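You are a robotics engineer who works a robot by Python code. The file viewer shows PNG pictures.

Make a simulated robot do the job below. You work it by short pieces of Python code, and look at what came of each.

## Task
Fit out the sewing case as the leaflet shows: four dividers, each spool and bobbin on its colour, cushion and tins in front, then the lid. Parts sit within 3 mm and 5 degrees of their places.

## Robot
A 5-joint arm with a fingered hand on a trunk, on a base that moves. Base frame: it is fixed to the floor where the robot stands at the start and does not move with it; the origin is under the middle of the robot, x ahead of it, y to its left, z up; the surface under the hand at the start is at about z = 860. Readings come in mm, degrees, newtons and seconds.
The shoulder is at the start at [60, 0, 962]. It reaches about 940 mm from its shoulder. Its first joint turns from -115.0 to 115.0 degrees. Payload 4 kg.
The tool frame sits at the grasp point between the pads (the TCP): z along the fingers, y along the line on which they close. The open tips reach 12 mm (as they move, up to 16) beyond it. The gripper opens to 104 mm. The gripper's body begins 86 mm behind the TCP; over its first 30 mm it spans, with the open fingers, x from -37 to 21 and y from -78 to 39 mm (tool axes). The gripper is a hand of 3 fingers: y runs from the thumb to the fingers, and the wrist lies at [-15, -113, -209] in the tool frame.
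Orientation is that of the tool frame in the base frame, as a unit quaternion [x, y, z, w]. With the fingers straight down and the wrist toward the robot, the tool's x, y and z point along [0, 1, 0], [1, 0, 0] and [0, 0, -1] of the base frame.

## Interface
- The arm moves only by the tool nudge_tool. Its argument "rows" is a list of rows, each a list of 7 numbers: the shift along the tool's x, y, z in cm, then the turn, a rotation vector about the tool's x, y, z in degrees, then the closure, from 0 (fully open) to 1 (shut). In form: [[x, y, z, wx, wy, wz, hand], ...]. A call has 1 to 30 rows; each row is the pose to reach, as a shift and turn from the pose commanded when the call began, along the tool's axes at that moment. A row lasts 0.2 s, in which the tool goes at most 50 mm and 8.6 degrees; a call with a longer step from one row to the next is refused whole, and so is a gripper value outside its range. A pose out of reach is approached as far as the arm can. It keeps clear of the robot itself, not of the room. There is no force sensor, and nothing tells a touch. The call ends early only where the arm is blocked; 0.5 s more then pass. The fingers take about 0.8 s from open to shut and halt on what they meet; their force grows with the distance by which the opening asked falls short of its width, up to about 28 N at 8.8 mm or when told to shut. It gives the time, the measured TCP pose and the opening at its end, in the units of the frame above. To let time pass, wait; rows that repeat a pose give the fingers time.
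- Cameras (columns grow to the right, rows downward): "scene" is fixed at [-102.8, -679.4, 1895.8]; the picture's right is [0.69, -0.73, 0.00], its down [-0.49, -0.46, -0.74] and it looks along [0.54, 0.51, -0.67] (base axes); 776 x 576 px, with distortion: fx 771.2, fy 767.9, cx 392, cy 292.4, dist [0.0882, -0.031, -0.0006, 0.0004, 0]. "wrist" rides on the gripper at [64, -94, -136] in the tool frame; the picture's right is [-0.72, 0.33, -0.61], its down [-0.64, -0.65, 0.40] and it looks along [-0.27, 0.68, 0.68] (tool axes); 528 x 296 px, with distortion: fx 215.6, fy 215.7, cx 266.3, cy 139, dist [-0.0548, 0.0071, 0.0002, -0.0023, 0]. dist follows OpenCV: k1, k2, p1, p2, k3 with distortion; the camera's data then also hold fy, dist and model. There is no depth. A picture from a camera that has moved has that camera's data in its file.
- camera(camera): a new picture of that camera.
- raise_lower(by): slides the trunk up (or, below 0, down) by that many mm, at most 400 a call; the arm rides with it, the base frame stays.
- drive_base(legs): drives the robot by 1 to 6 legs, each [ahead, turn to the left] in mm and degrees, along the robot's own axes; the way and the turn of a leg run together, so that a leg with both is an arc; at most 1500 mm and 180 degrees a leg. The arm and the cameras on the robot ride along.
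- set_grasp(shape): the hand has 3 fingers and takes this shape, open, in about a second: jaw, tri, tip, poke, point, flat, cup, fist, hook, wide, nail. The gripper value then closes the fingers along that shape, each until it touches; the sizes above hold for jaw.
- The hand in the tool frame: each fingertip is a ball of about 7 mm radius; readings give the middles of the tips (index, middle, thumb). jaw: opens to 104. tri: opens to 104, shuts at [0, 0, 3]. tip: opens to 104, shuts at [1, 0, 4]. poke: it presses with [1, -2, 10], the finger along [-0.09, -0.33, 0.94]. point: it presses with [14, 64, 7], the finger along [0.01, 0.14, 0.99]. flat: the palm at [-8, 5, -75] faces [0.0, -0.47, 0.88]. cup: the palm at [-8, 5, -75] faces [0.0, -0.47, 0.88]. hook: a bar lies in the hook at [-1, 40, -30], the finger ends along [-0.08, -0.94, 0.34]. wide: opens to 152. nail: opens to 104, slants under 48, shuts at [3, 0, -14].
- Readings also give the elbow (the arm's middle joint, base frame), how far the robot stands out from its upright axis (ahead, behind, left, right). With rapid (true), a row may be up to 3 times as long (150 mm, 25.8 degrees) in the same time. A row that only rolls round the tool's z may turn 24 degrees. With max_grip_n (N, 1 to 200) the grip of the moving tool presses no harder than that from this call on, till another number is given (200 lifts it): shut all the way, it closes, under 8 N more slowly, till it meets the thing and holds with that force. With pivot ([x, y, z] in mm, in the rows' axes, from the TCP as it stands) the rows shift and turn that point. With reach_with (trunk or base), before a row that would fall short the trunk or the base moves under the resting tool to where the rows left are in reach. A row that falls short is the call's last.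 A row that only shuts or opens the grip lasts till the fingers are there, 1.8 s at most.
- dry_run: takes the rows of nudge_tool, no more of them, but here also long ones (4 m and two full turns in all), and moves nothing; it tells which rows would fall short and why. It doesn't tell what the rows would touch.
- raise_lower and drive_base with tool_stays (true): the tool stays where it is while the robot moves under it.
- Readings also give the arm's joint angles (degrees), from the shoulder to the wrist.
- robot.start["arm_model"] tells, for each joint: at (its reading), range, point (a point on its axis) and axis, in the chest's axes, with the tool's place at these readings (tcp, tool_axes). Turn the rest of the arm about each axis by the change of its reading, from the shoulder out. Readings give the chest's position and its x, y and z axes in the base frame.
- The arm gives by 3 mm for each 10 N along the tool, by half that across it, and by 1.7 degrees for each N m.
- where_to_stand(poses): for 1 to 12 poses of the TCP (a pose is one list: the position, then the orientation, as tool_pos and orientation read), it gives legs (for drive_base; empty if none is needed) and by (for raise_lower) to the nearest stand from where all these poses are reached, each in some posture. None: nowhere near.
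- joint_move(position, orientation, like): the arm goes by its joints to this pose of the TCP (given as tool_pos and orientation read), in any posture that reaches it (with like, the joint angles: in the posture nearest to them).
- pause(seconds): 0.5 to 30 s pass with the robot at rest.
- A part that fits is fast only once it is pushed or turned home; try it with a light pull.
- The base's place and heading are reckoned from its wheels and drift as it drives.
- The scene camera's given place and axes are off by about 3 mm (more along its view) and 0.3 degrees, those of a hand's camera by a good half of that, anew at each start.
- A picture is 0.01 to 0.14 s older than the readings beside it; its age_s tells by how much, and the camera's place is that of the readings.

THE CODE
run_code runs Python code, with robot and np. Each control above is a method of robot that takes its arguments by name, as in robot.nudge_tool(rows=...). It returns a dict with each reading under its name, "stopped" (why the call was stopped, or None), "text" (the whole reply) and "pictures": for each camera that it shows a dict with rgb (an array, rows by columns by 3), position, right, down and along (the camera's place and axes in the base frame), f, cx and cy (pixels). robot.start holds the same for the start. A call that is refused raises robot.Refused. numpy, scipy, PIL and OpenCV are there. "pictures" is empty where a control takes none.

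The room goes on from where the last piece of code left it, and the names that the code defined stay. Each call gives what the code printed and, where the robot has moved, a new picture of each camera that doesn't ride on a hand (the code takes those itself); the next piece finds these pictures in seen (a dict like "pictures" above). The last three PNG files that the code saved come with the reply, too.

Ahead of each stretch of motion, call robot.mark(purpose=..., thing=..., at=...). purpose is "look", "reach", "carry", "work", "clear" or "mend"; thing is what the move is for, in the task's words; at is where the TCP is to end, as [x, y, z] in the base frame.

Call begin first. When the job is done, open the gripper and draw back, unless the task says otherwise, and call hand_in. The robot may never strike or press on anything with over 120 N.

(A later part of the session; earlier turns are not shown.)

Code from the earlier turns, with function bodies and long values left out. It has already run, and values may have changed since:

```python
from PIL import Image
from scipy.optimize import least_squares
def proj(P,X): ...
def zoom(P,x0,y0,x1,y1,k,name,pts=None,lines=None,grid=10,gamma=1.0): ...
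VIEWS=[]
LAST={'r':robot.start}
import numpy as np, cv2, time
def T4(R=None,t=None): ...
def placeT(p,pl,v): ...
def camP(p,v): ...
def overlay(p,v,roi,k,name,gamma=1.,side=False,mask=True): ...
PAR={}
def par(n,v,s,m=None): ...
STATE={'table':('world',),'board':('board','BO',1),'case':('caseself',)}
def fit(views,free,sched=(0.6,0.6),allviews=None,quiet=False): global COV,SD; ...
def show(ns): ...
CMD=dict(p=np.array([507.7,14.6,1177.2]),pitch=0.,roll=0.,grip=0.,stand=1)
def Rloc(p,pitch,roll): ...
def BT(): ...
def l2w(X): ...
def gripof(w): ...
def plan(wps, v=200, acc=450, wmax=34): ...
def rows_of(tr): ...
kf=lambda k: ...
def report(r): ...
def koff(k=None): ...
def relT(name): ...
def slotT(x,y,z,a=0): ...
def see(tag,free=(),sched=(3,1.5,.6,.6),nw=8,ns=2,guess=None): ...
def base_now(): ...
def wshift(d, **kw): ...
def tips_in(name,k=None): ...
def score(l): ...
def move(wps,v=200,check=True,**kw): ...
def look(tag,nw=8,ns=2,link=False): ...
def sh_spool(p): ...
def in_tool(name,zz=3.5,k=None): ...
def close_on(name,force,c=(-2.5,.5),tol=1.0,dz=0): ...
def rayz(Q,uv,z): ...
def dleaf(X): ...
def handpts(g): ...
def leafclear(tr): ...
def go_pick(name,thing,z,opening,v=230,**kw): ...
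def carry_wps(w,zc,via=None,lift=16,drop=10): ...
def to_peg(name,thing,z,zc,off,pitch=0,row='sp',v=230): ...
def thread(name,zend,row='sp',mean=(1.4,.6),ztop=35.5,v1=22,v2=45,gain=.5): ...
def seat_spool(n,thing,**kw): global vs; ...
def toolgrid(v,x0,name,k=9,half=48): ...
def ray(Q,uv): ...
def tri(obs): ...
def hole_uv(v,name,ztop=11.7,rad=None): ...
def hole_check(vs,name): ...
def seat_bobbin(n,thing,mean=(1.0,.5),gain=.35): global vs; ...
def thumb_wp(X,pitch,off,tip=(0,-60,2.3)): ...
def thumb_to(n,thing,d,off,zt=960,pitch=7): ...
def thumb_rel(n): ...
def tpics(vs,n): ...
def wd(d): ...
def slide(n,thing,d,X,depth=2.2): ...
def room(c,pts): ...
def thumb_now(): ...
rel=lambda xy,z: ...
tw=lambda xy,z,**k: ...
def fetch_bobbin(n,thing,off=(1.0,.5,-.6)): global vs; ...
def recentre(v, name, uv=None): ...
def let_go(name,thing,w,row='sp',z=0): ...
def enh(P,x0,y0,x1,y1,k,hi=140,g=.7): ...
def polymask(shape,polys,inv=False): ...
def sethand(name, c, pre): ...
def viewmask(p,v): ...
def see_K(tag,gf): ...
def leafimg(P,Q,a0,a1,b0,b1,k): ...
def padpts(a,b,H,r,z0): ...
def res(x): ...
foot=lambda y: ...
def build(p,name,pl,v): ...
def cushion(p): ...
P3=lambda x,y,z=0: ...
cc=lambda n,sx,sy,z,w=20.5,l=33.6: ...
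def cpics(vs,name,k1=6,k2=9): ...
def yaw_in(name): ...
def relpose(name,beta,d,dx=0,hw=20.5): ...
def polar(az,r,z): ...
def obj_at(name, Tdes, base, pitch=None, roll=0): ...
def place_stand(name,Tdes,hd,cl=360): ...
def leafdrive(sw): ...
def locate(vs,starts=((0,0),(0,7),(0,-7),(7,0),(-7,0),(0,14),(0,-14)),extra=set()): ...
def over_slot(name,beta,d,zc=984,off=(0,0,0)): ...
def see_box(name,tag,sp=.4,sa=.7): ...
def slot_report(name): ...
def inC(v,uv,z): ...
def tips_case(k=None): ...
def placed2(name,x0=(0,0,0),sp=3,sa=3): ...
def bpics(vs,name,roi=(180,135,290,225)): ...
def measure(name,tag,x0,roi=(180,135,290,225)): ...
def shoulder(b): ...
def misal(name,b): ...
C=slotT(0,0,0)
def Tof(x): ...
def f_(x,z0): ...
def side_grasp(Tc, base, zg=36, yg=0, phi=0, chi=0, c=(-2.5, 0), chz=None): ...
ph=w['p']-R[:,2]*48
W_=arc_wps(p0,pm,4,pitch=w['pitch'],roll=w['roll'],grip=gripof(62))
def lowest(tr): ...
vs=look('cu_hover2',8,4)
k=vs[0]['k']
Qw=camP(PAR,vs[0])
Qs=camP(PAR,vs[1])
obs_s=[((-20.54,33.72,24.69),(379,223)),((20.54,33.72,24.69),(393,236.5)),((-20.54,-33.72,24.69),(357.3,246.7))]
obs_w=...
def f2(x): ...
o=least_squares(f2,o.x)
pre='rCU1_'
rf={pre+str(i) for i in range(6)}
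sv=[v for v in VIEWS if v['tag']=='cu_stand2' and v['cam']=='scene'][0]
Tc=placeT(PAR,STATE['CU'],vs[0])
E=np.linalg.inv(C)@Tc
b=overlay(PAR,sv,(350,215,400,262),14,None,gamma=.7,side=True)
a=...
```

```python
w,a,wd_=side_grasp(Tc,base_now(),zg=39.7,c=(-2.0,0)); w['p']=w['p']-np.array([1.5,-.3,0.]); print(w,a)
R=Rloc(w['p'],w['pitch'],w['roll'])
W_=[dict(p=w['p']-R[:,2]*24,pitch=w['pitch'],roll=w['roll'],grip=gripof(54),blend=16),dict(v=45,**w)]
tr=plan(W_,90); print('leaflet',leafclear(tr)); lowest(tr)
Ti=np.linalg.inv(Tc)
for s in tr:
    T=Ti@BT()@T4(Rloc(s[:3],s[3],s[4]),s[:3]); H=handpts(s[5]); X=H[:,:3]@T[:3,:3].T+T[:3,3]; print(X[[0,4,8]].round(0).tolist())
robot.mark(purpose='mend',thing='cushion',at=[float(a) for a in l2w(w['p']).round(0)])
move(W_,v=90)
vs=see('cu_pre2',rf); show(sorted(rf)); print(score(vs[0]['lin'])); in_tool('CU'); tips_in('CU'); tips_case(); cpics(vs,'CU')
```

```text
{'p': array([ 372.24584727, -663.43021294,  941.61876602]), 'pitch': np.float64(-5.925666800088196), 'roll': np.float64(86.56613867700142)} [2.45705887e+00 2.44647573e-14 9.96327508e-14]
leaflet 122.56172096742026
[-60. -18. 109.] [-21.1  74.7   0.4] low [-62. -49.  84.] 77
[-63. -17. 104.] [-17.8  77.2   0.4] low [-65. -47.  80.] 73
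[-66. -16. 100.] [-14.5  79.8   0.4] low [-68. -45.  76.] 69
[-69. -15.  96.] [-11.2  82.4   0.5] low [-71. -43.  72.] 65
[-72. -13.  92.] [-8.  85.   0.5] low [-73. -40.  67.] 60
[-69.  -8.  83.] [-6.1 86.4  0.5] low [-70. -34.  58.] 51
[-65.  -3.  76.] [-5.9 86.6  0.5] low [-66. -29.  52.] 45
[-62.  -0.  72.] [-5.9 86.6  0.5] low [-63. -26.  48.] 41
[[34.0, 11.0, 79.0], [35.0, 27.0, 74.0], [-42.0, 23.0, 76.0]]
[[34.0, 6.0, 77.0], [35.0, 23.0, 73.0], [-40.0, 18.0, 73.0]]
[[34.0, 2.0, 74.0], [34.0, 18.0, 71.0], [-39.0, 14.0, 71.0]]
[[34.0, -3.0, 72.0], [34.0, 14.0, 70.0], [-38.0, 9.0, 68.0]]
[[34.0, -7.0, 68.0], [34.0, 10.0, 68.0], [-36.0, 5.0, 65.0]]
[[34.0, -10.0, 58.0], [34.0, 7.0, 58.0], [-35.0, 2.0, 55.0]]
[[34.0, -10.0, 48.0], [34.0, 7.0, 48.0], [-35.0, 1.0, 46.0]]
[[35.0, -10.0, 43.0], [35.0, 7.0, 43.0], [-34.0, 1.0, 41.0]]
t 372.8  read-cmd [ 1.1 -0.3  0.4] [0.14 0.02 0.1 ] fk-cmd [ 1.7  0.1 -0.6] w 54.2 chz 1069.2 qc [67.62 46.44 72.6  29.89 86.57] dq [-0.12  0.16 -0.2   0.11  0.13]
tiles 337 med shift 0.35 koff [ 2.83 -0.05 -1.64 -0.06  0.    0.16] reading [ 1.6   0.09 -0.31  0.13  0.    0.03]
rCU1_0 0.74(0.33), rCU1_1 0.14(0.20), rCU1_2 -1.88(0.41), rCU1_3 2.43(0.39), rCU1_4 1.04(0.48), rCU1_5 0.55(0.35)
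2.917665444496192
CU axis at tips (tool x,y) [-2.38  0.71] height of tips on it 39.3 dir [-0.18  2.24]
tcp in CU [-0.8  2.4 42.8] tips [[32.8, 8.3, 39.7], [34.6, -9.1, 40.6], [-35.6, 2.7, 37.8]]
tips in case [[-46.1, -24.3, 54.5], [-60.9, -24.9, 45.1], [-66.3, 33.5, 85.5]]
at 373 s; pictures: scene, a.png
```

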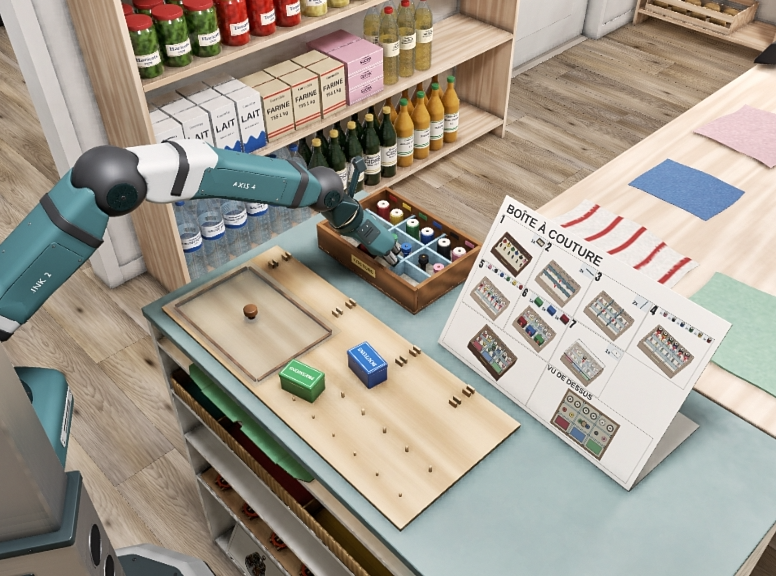

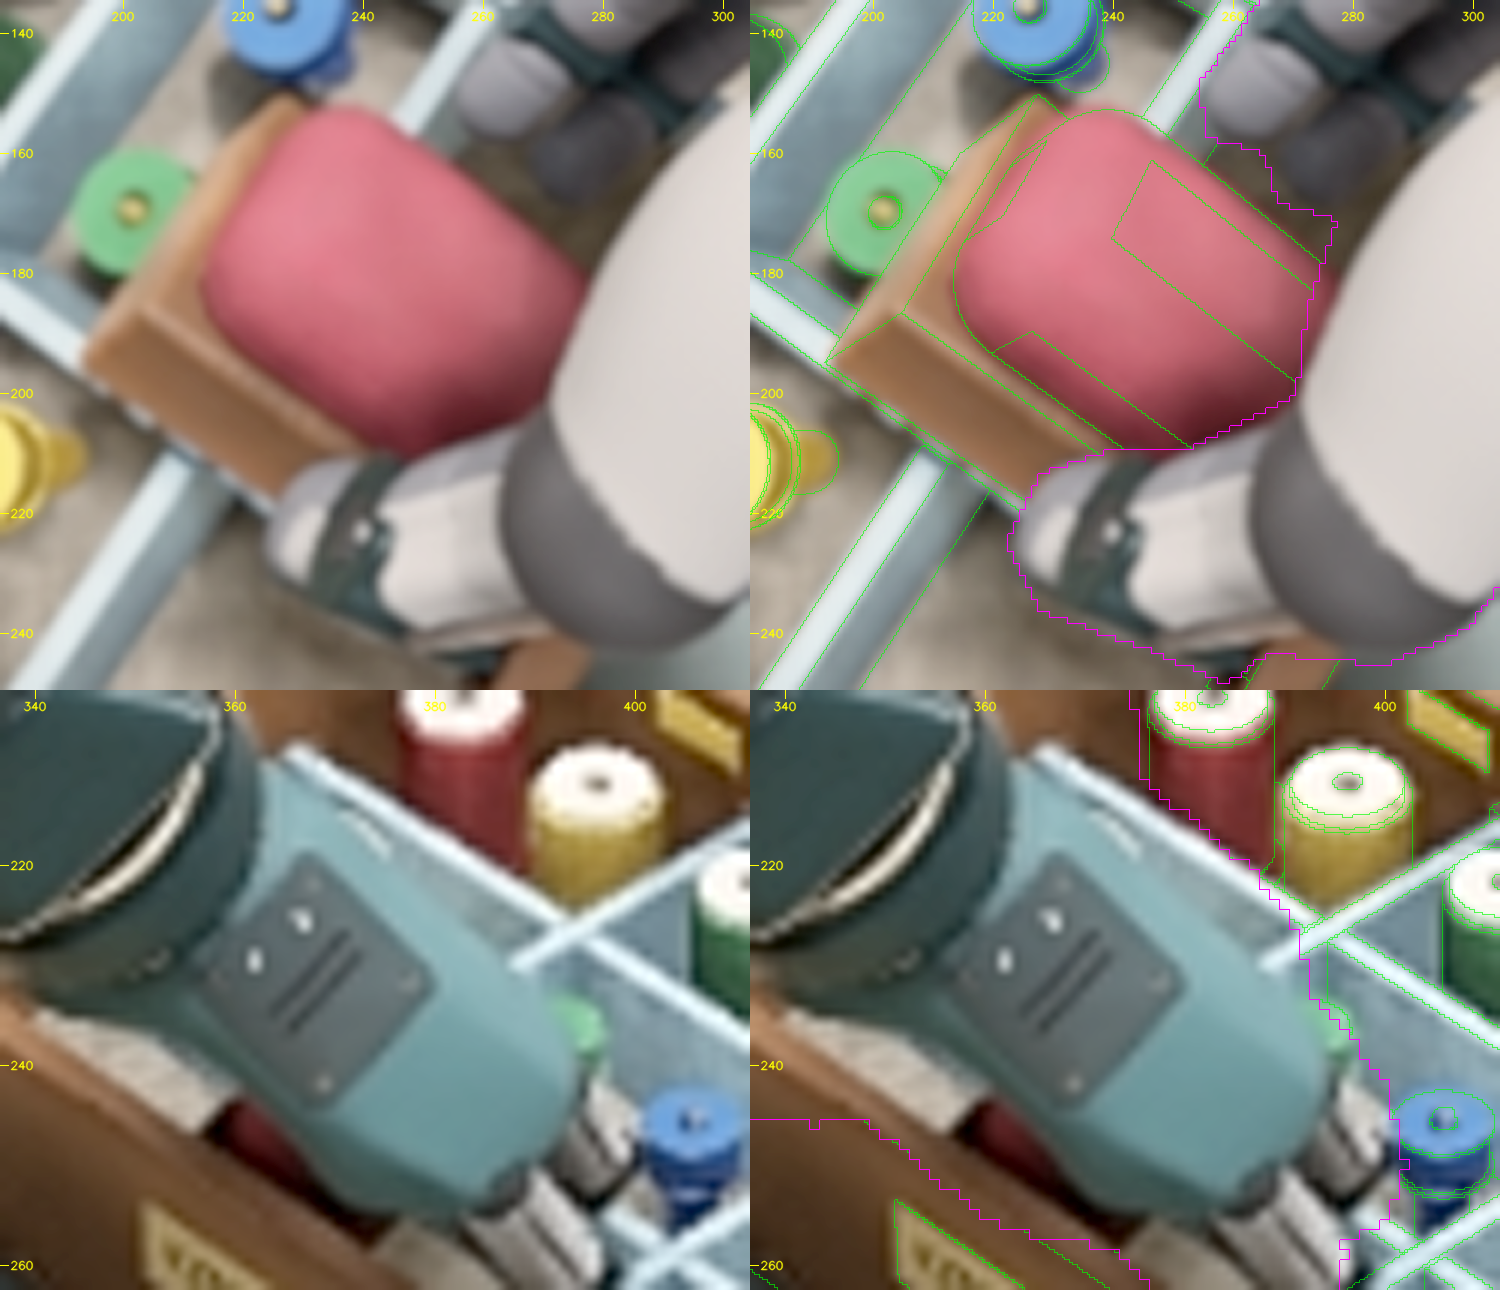

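```python
gf=close_on('CU',10,c=(-2.38,.71))
vs=see('cu_grip2',gf,(3,1.5,.6,.6)); print(np.round([PAR[n] for n in sorted(gf)],2),score(vs[0]['lin'])); tips_in('CU'); cpics(vs,'CU')
```

```text
CU axis at tips (tool x,y) [-2.38  0.71] height of tips on it 39.3 dir [-0.18  2.24]
t 374.4  read-cmd [ 0.8 -0.2  0.3] [0.14 0.02 0.1 ] fk-cmd [ 1.5  0.7 -1.4] w 34.4 chz 1069.2 qc [67.62 46.44 72.6  29.89 86.57] dq [-0.12  0.16 -0.1   0.11  0.13]
[[6.0, 22.9, 4.1], [-11.2, 22.3, 3.1], [0.1, -24.9, 2.8]]
tiles 344 med shift 0.34 koff [ 2.91  0.21 -1.55 -0.05  0.09  0.11] reading [ 1.37  0.4  -0.76  0.17  0.02  0.02]
[-0.39 -0.36  0.01  0.6   0.29  0.25] 2.9556368192528413
tcp in CU [-0.7  3.2 42.7] tips [[22.5, 9.0, 39.6], [21.7, -8.2, 40.8], [-25.4, 3.5, 38.8]]
at 374 s; pictures: scene, a.png
```

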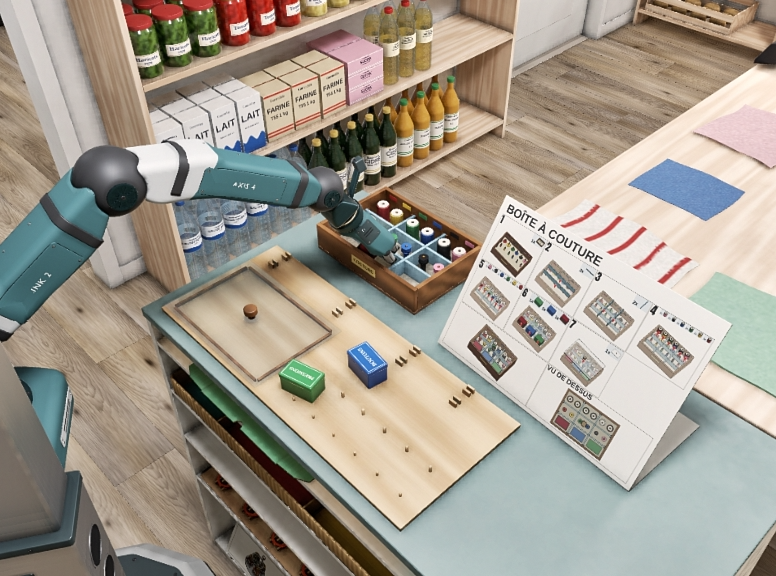

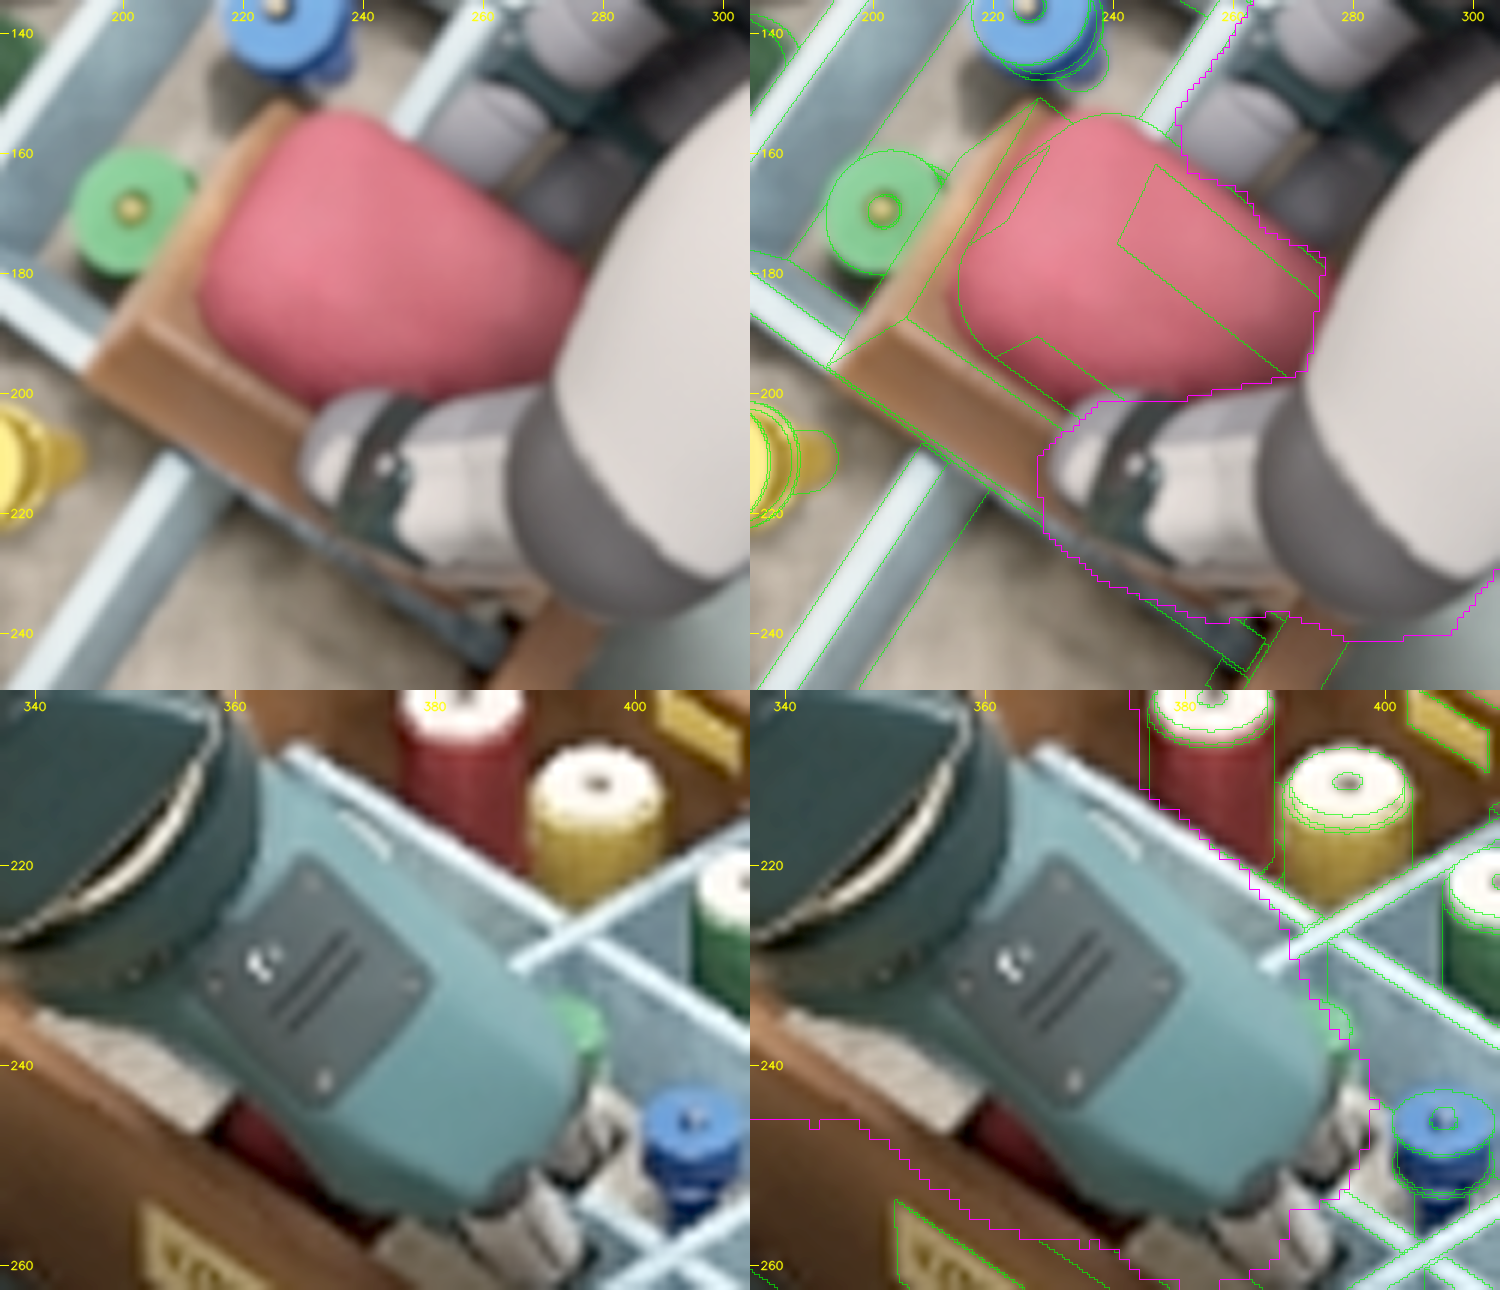

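```python
w,e,wd_=obj_at('CU',relpose('CU',8,38),base_now(),roll=0); print(w,e,wd_)
w0,e0,wd0=obj_at('CU',relpose('CU',8,2),base_now(),roll=0); print(w0,e0,wd0)
w['p']=w['p']-np.array([-.3,-1.5,0])
W_=[wshift([2.5,0,14],v=50,blend=6),wshift([3,3,50],blend=25,v=120),dict(p=np.r_[(CMD['p'][:2]*.35+w['p'][:2]*.65),997],roll=24,pitch=-8.5,blend=120),dict(p=np.r_[w['p'][:2],990],roll=0,pitch=w['pitch'],blend=22),dict(v=70,**w)]
tr=plan(W_,200); print(len(tr),leafclear(tr))
def corners(name,tr):
    N=relT(name); P_=np.array([[sx*20.6,sy*33.7,z,1] for sx in(-1,1) for sy in(-1,1) for z in (0,24.7 if name=='CU' else 42.4)])
    for s in tr:
        T=np.linalg.inv(slotT(0,0,0))@BT()@T4(Rloc(s[:3],s[3],s[4]),s[:3])@N; X=P_@T.T; i=np.argmin(X[:,2]); print(s[3:5].round(0),'lowest',X[i,:3].round(0),'x',X[:,0].min().round(0),X[:,0].max().round(0),'y',X[:,1].min().round(0),X[:,1].max().round(0))
corners('CU',tr); print(robot.dry_run(rows=rows_of(tr[:30]))['text'])
```

```text
{'p': array([ 455.33358064, -619.85602836,  952.46853499]), 'pitch': np.float64(-5.479165093038141), 'roll': 0} [ 8.57609073e-01  6.27379444e-04 -8.38272772e-02] 650.5754696629042
{'p': array([ 455.33358064, -619.85602836,  916.46853499]), 'pitch': np.float64(-5.479165093038141), 'roll': 0} [ 8.57609073e-01  6.27379444e-04 -8.38272772e-02] 645.9047961428671
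19 140.68091928065013
[-6. 87.] lowest [-66.  10.  21.] x -88.0 -10.0 y -10.0 43.0
[-6. 87.] lowest [-65.  10.  34.] x -87.0 -8.0 y -9.0 44.0
[-6. 86.] lowest [-65.  12.  57.] x -87.0 -8.0 y -6.0 46.0
[-6. 80.] lowest [-66.  15.  63.] x -90.0 -9.0 y 1.0 51.0
[-6. 73.] lowest [-68.  17.  64.] x -93.0 -10.0 y 2.0 61.0
[-7. 67.] lowest [-68.  18.  65.] x -95.0 -12.0 y 4.0 69.0
[-7. 61.] lowest [-68.  20.  66.] x -96.0 -14.0 y 7.0 77.0
[-7. 54.] lowest [-68.  22.  67.] x -97.0 -16.0 y 9.0 84.0
[-8. 48.] lowest [-67.  24.  68.] x -98.0 -19.0 y 12.0 90.0
[-8. 42.] lowest [-66.  26.  70.] x -97.0 -22.0 y 15.0 96.0
[-8. 35.] lowest [-64.  28.  71.] x -98.0 -24.0 y 18.0 101.0
[-8. 29.] lowest [-61.  31.  73.] x -97.0 -27.0 y 23.0 105.0
[-8. 23.] lowest [-58.  35.  74.] x -96.0 -29.0 y 28.0 110.0
[-7. 17.] lowest [-54.  40.  74.] x -93.0 -31.0 y 35.0 114.0
[-7. 10.] lowest [-50.  46.  75.] x -90.0 -34.0 y 43.0 119.0
[-6.  4.] lowest [-45.  53.  74.] x -85.0 -36.0 y 51.0 123.0
[-5.  0.] lowest [-41.  58.  59.] x -82.0 -38.0 y 58.0 125.0
[-5.  0.] lowest [-41.  58.  44.] x -82.0 -38.0 y 58.0 126.0
[-5.  0.] lowest [-41.  58.  37.] x -82.0 -38.0 y 58.0 126.0
every row is in reach
fingertips at the last pose, as now bent (base frame): [[787.0, 258.0, 946.0], [786.0, 241.0, 946.0], [739.0, 256.0, 952.0]]
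at 374 s; pictures: scene
```

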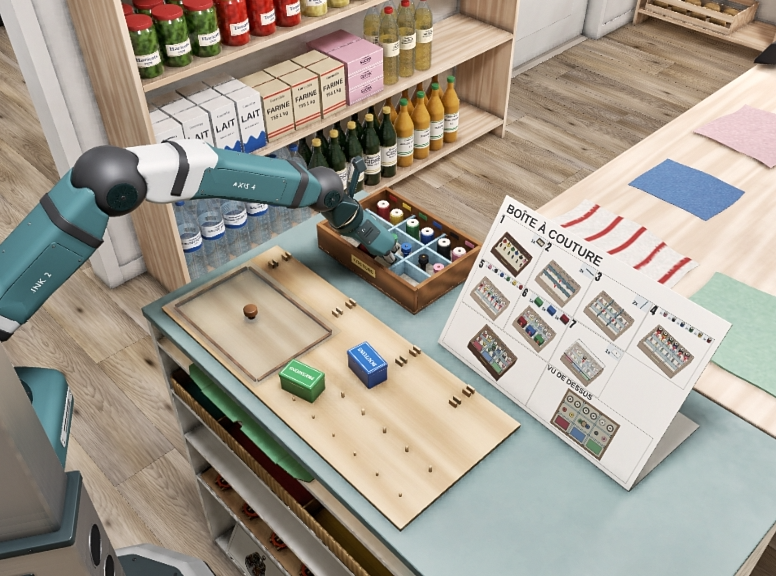

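```python
robot.mark(purpose='mend',thing='cushion',at=[float(a) for a in l2w(w['p']).round(0)])
move(W_,v=200)
vs=see_box('CU','cu_over2',sp=1,sa=2); slot_report('CU'); tips_in('CU'); cpics(vs,'CU')
```

```text
t 378.6  read-cmd [ 1.9 -2.7  0. ] [-0.01 -0.11 -0.02] fk-cmd [ 2.2 -1.6 -0.5] w 33.7 chz 1069.2 qc [58.56 52.58 55.45 40.45  0.  ] dq [-0.06  0.62 -1.05  0.45  0.2 ]
tiles 207 med shift 0.35 koff [ 3.33 -3.61 -0.17 -0.03 -0.19  0.05] reading [ 1.99 -2.24 -0.1   0.01 -0.1  -0.12]
in-hand change [-0.58 -0.12  0.1  -2.35 -0.21 -0.65] score 2.91
CU far bottom edge rel. goal [ 3.26  1.73 38.1 ] rot [-1.41  7.67 -0.49] tips in case [[-29.9, 100.6, 76.9], [-29.7, 84.0, 77.9], [-77.4, 97.1, 82.2]]
tcp in CU [ 0.1  1.6 42.7] tips [[22.2, 7.1, 39.6], [22.5, -9.5, 40.2], [-25.5, 3.2, 38.3]]
at 379 s; pictures: scene, a.png
```

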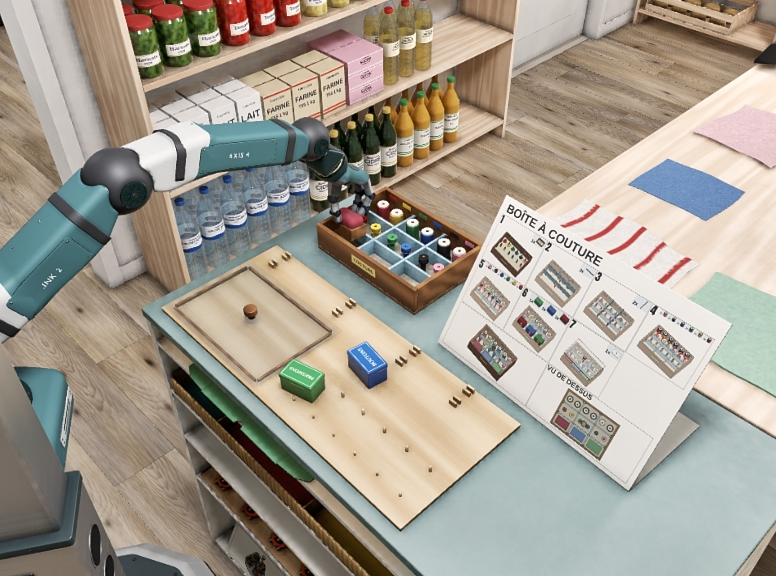

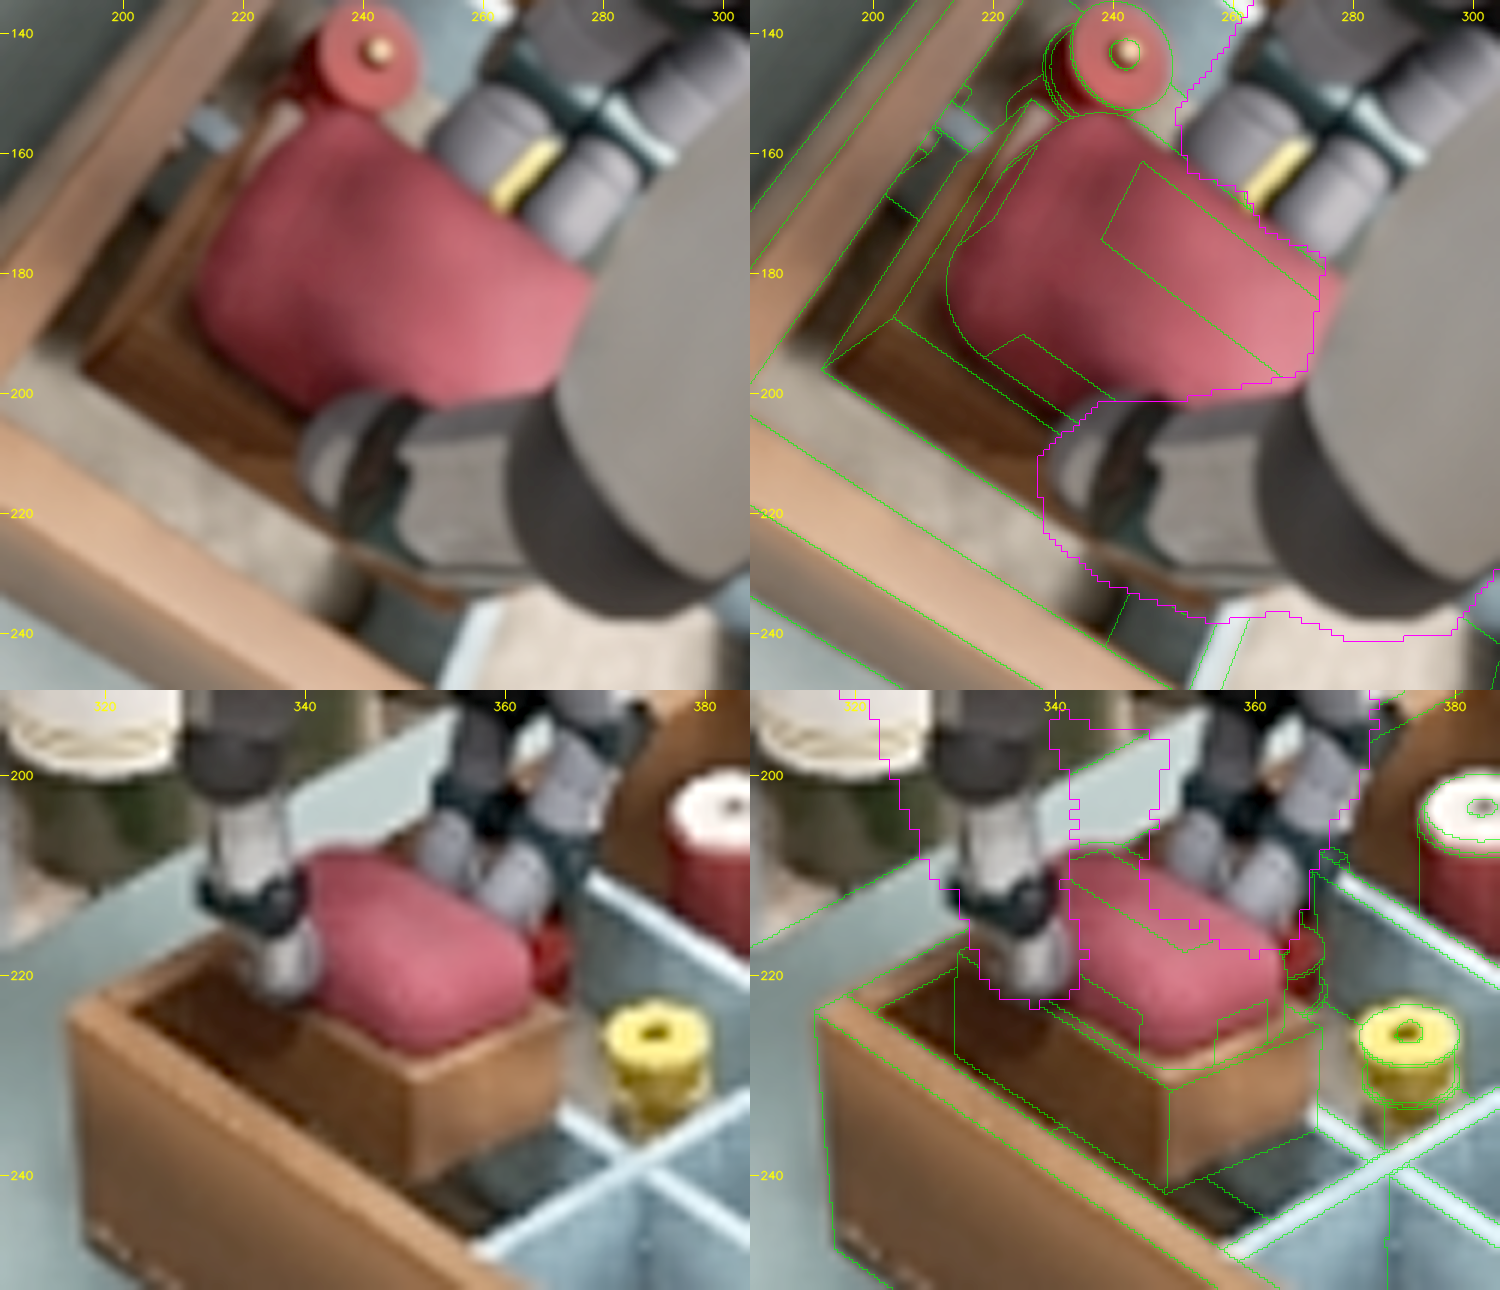

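```python
def edge_wp(name,e,beta,d,dx=0,dy=0,**kw):
    # waypoint that takes the far bottom edge from its measured offset e to (dx,dy,d), with the tilt changed by beta
    N=relT(name); Cc=np.linalg.inv(slotT(0,0,0))@BT()
    g=lambda p,pi:(Cc@T4(Rloc(p,pi,CMD['roll']),p)@N@[20.5,0,0,1])[:3]
    tgt=g(CMD['p'],CMD['pitch'])+np.array([dx,dy,d])-e; pi=CMD['pitch']-beta
    p=least_squares(lambda p:g(p,pi)-tgt,CMD['p']).x
    return dict(p=p,pitch=pi,**kw)
e,ft=slot_report('CU')
wa=edge_wp('CU',e,2.2,30,dx=-.2,blend=6); wb=edge_wp('CU',e,2.2,8,dx=-.2)
robot.mark(purpose='mend',thing='cushion',at=[float(a) for a in l2w(wb['p']).round(0)])
move([wa,wb],v=60)
vs=see_box('CU','cu_low2'); e,ft=slot_report('CU'); cpics(vs,'CU')
```

```text
CU far bottom edge rel. goal [ 3.26  1.73 38.1 ] rot [-1.41  7.67 -0.49] tips in case [[-29.9, 100.6, 76.9], [-29.7, 84.0, 77.9], [-77.4, 97.1, 82.2]]
t 379.7  read-cmd [0.1 0.1 0.3] [0.16 0.08 0.03] fk-cmd [ 0.6 -0.9  0.6] w 33.7 chz 1069.2 qc [58.69 55.66 54.05 40.97 -0.  ] dq [ 0.01  0.24 -0.55  0.33  0.  ]
tiles 219 med shift 0.40 koff [ 1.78 -1.73  0.15  0.08  0.01  0.17] reading [ 0.12 -0.57  0.65  0.    0.02 -0.04]
in-hand change [-0.17  0.07 -0.01 -0.87 -0.29 -0.36] score 2.84
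CU far bottom edge rel. goal [-2.91 -0.44  8.4 ] rot [-2.42  9.77 -0.75] tips in case [[-34.3, 98.5, 46.7], [-34.0, 81.9, 47.8], [-81.5, 95.1, 54.0]]
at 380 s; pictures: scene, a.png
```

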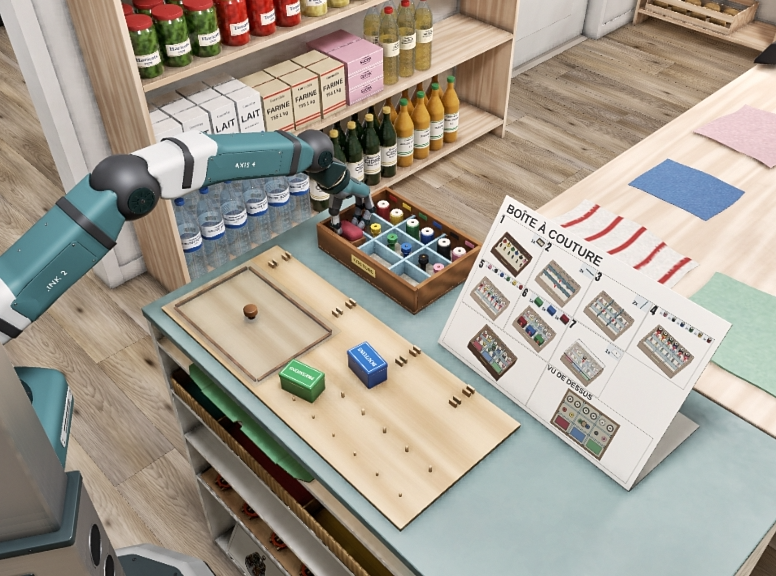

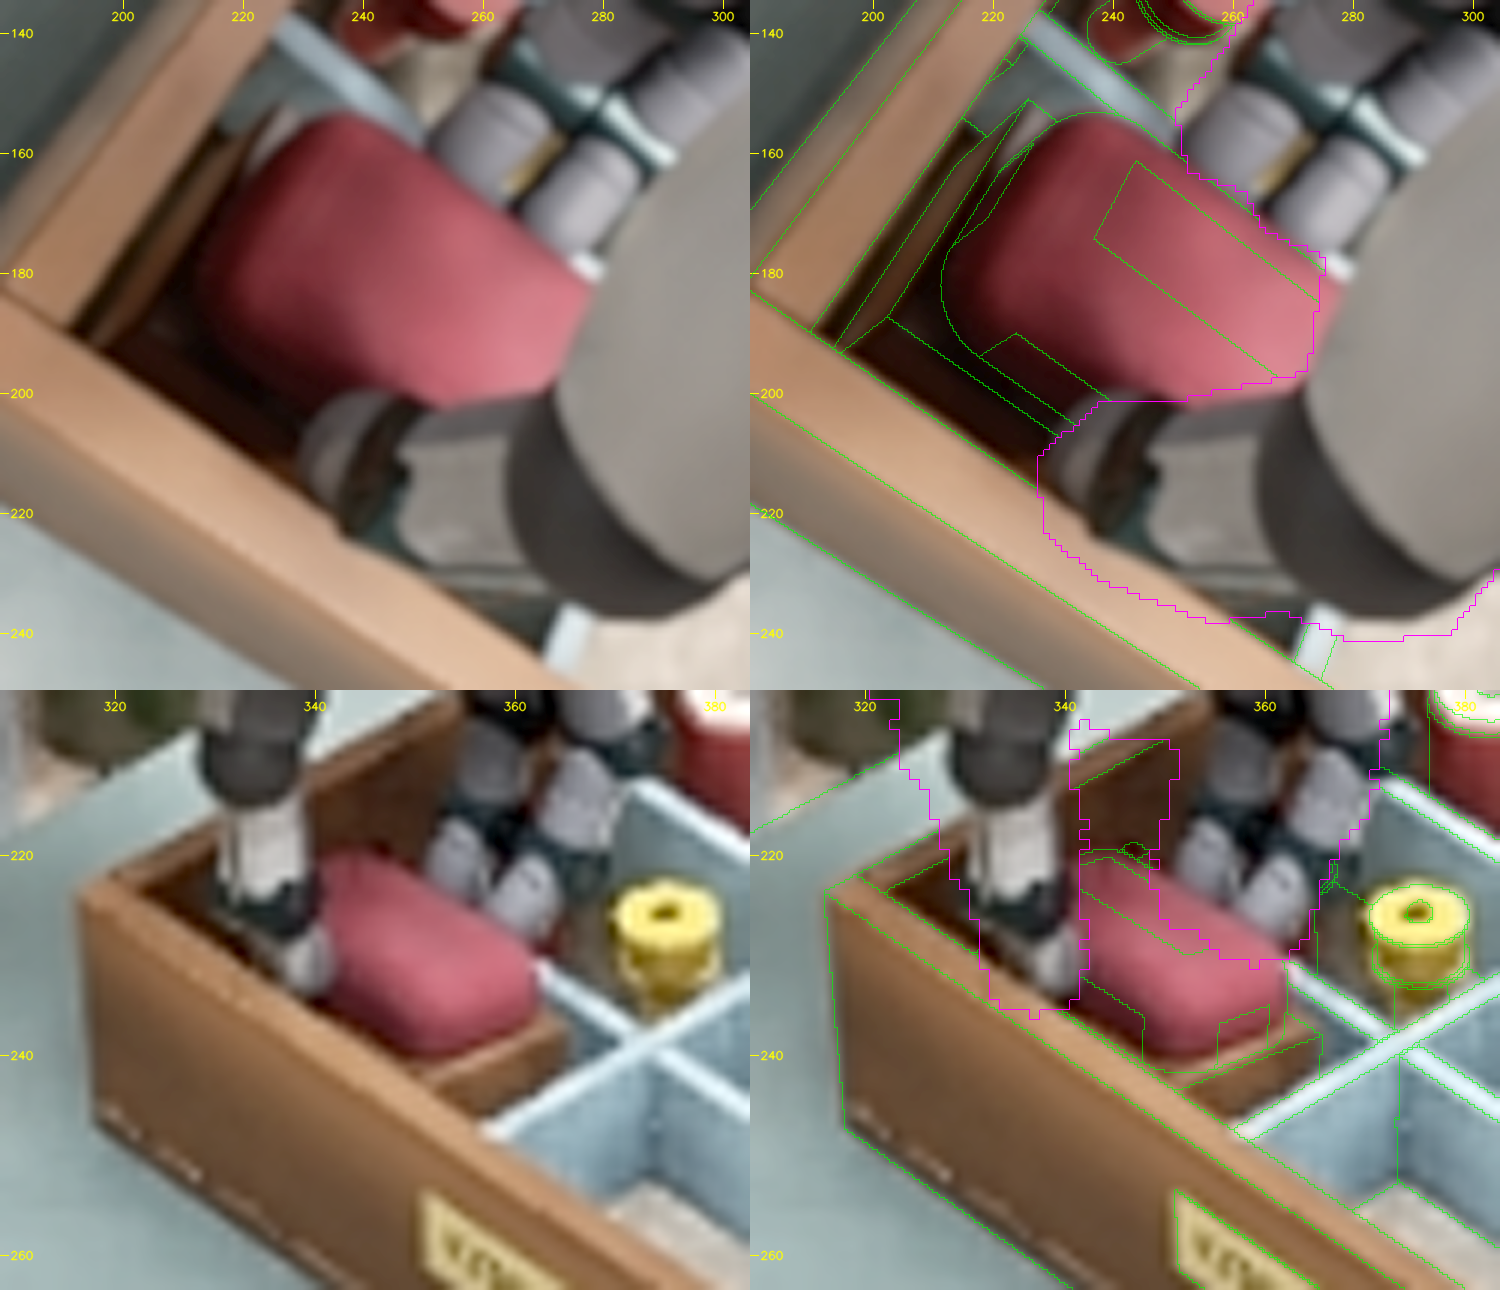

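```python
wb=wshift([3.6,.3,-5.0]); robot.mark(purpose='mend',thing='cushion',at=[float(a) for a in l2w(wb['p']).round(0)])
move([wshift([2.8,.2,-1.5],blend=2),wb],v=25)
vs=see_box('CU','cu_low3'); e,ft=slot_report('CU'); cpics(vs,'CU')
```

```text
t 380.4  read-cmd [-0.6  0.1  1.4] [0.16 0.08 0.  ] fk-cmd [1.1 0.2 0.9] w 32.4 chz 1069.2 qc [58.67 56.86 52.63 41.19  0.  ] dq [-0.07  0.14 -0.43  0.41  0.1 ]
tiles 213 med shift 0.34 koff [ 1.8  -1.46  0.82  0.1   0.    0.15] reading [ 0.38  0.17  1.37  0.13  0.04 -0.04]
in-hand change [-0.35 -0.86  0.1  -0.22 -0.47  0.58] score 2.81
CU far bottom edge rel. goal [ 0.16 -0.6   4.42] rot [-2.57  9.33 -0.15] tips in case [[-31.0, 99.0, 42.4], [-30.6, 82.4, 43.5], [-78.4, 92.9, 50.4]]
at 380 s; pictures: scene, a.png
```

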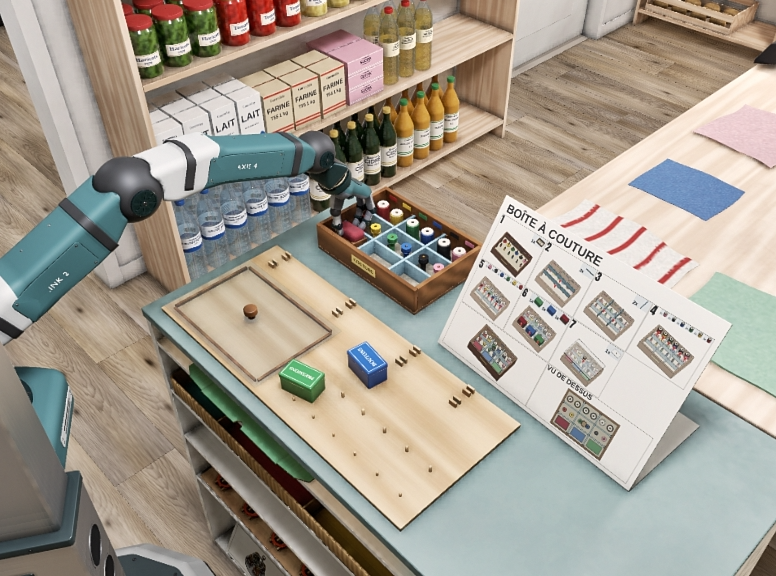

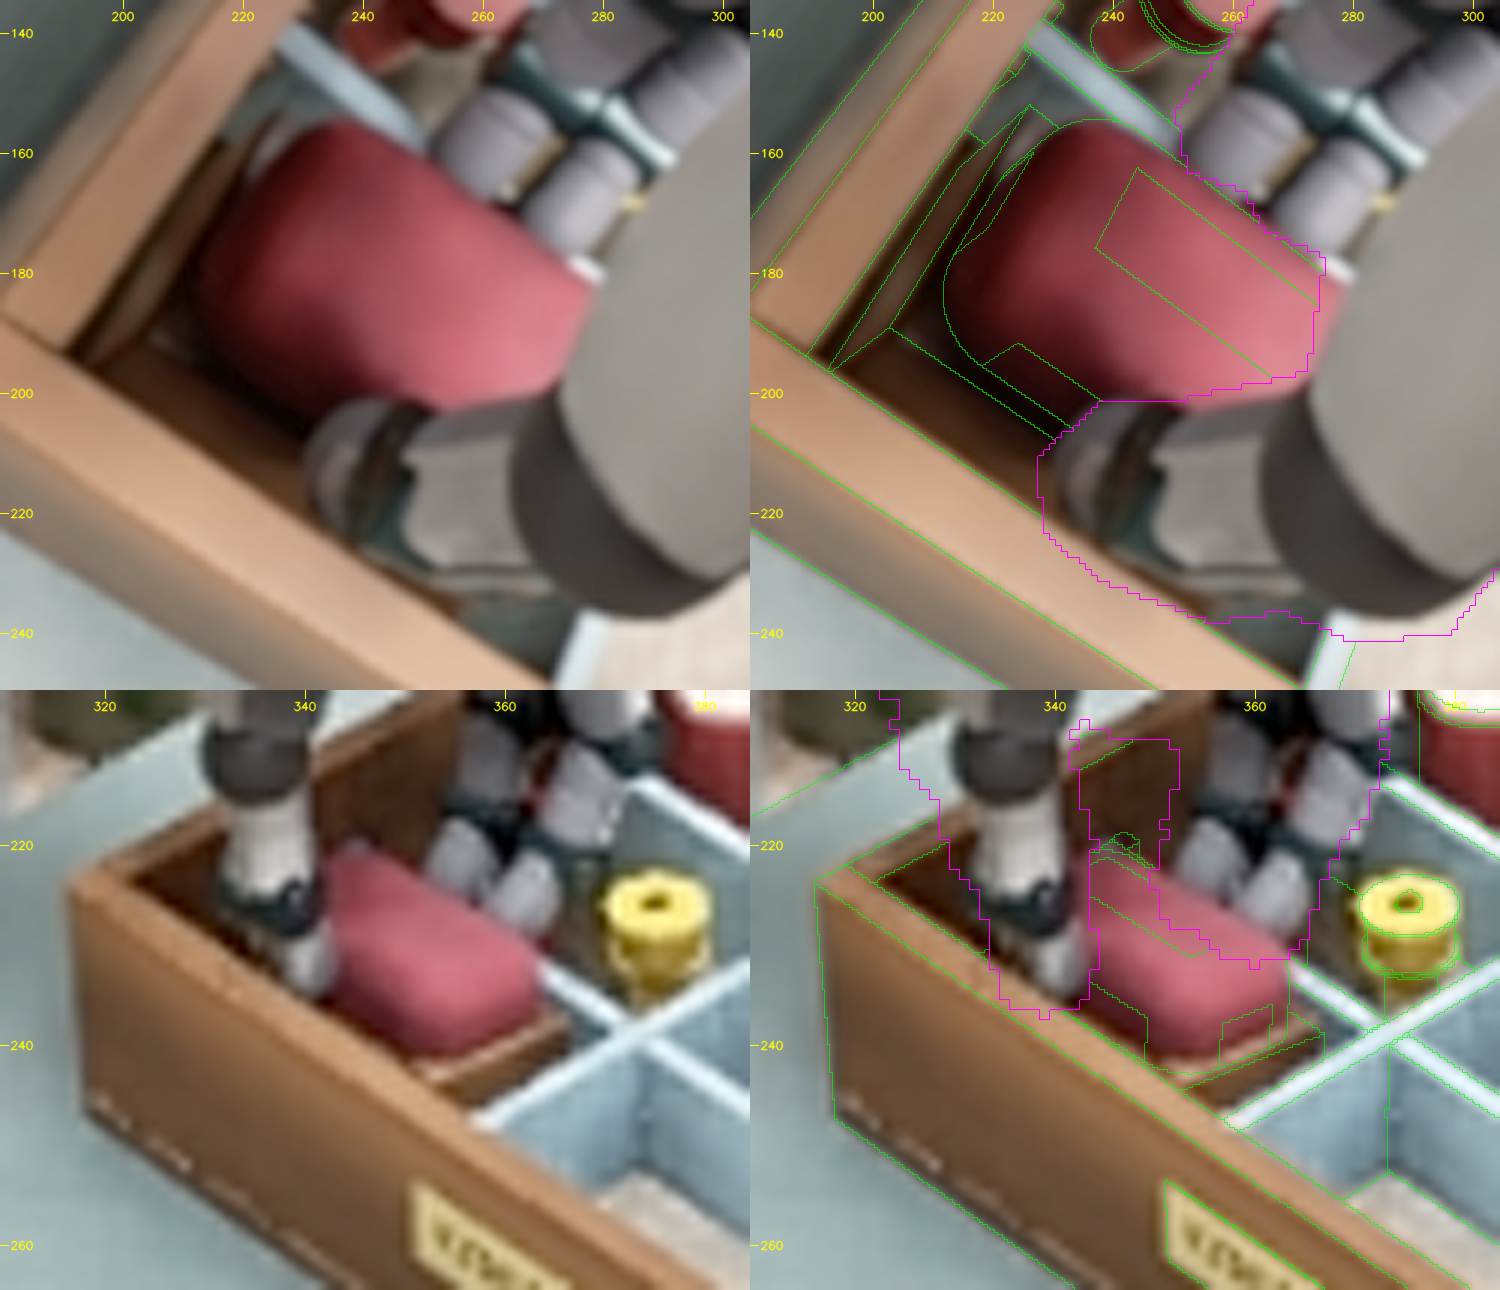

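```python
def do_rows(S,**kw):
    tr=np.array([np.r_[w.get('p',CMD['p']),w.get('pitch',CMD['pitch']),w.get('roll',CMD['roll']),w.get('grip',CMD['grip'])] for w in S]); r=robot.nudge_tool(rows=rows_of(tr),**kw); s=tr[-1]
    CMD.update(p=s[:3].copy(),pitch=s[3],roll=s[4],grip=s[5],T=None); LAST['r']=r; report(r); return r
g=gripof(41); S=[wshift([-1.2,.3,0]),wshift([-1.2,.3,0],grip=g),wshift([-.8,.3,2],grip=g),wshift([0,.3,6],grip=g),wshift([.3,.3,13],grip=g)]
robot.mark(purpose='clear',thing='cushion',at=[float(a) for a in l2w(S[-1]['p']).round(0)])
do_rows(S)
vs,ns=measure('CU','cu_rel2',(1,0,0),roi=(175,140,285,230))
```

```text
t 382.6  read-cmd [ 0.7 -0.2 -0.9] [ 0.16  0.08 -0.02] fk-cmd [ 1.  -0.2 -1. ] w 43.7 chz 1069.2 qc [58.64 56.19 51.75 42.74 -0.  ] dq [-0.04  0.31 -0.45  0.26  0.1 ]
tiles 211 med shift 0.31 koff [ 2.2  -1.59 -1.01  0.06 -0.02  0.11] reading [ 0.85 -0.28 -1.    0.1  -0.01 -0.07]
qCU2_0 2.90(0.21), qCU2_1 1.84(0.27), qCU2_5 -2.57(0.66)
score 2.92
tips in case [[-26.3, 99.6, 53.1], [-24.3, 83.5, 52.7], [-84.5, 94.1, 62.7]]
at 383 s; pictures: scene, a.png
```

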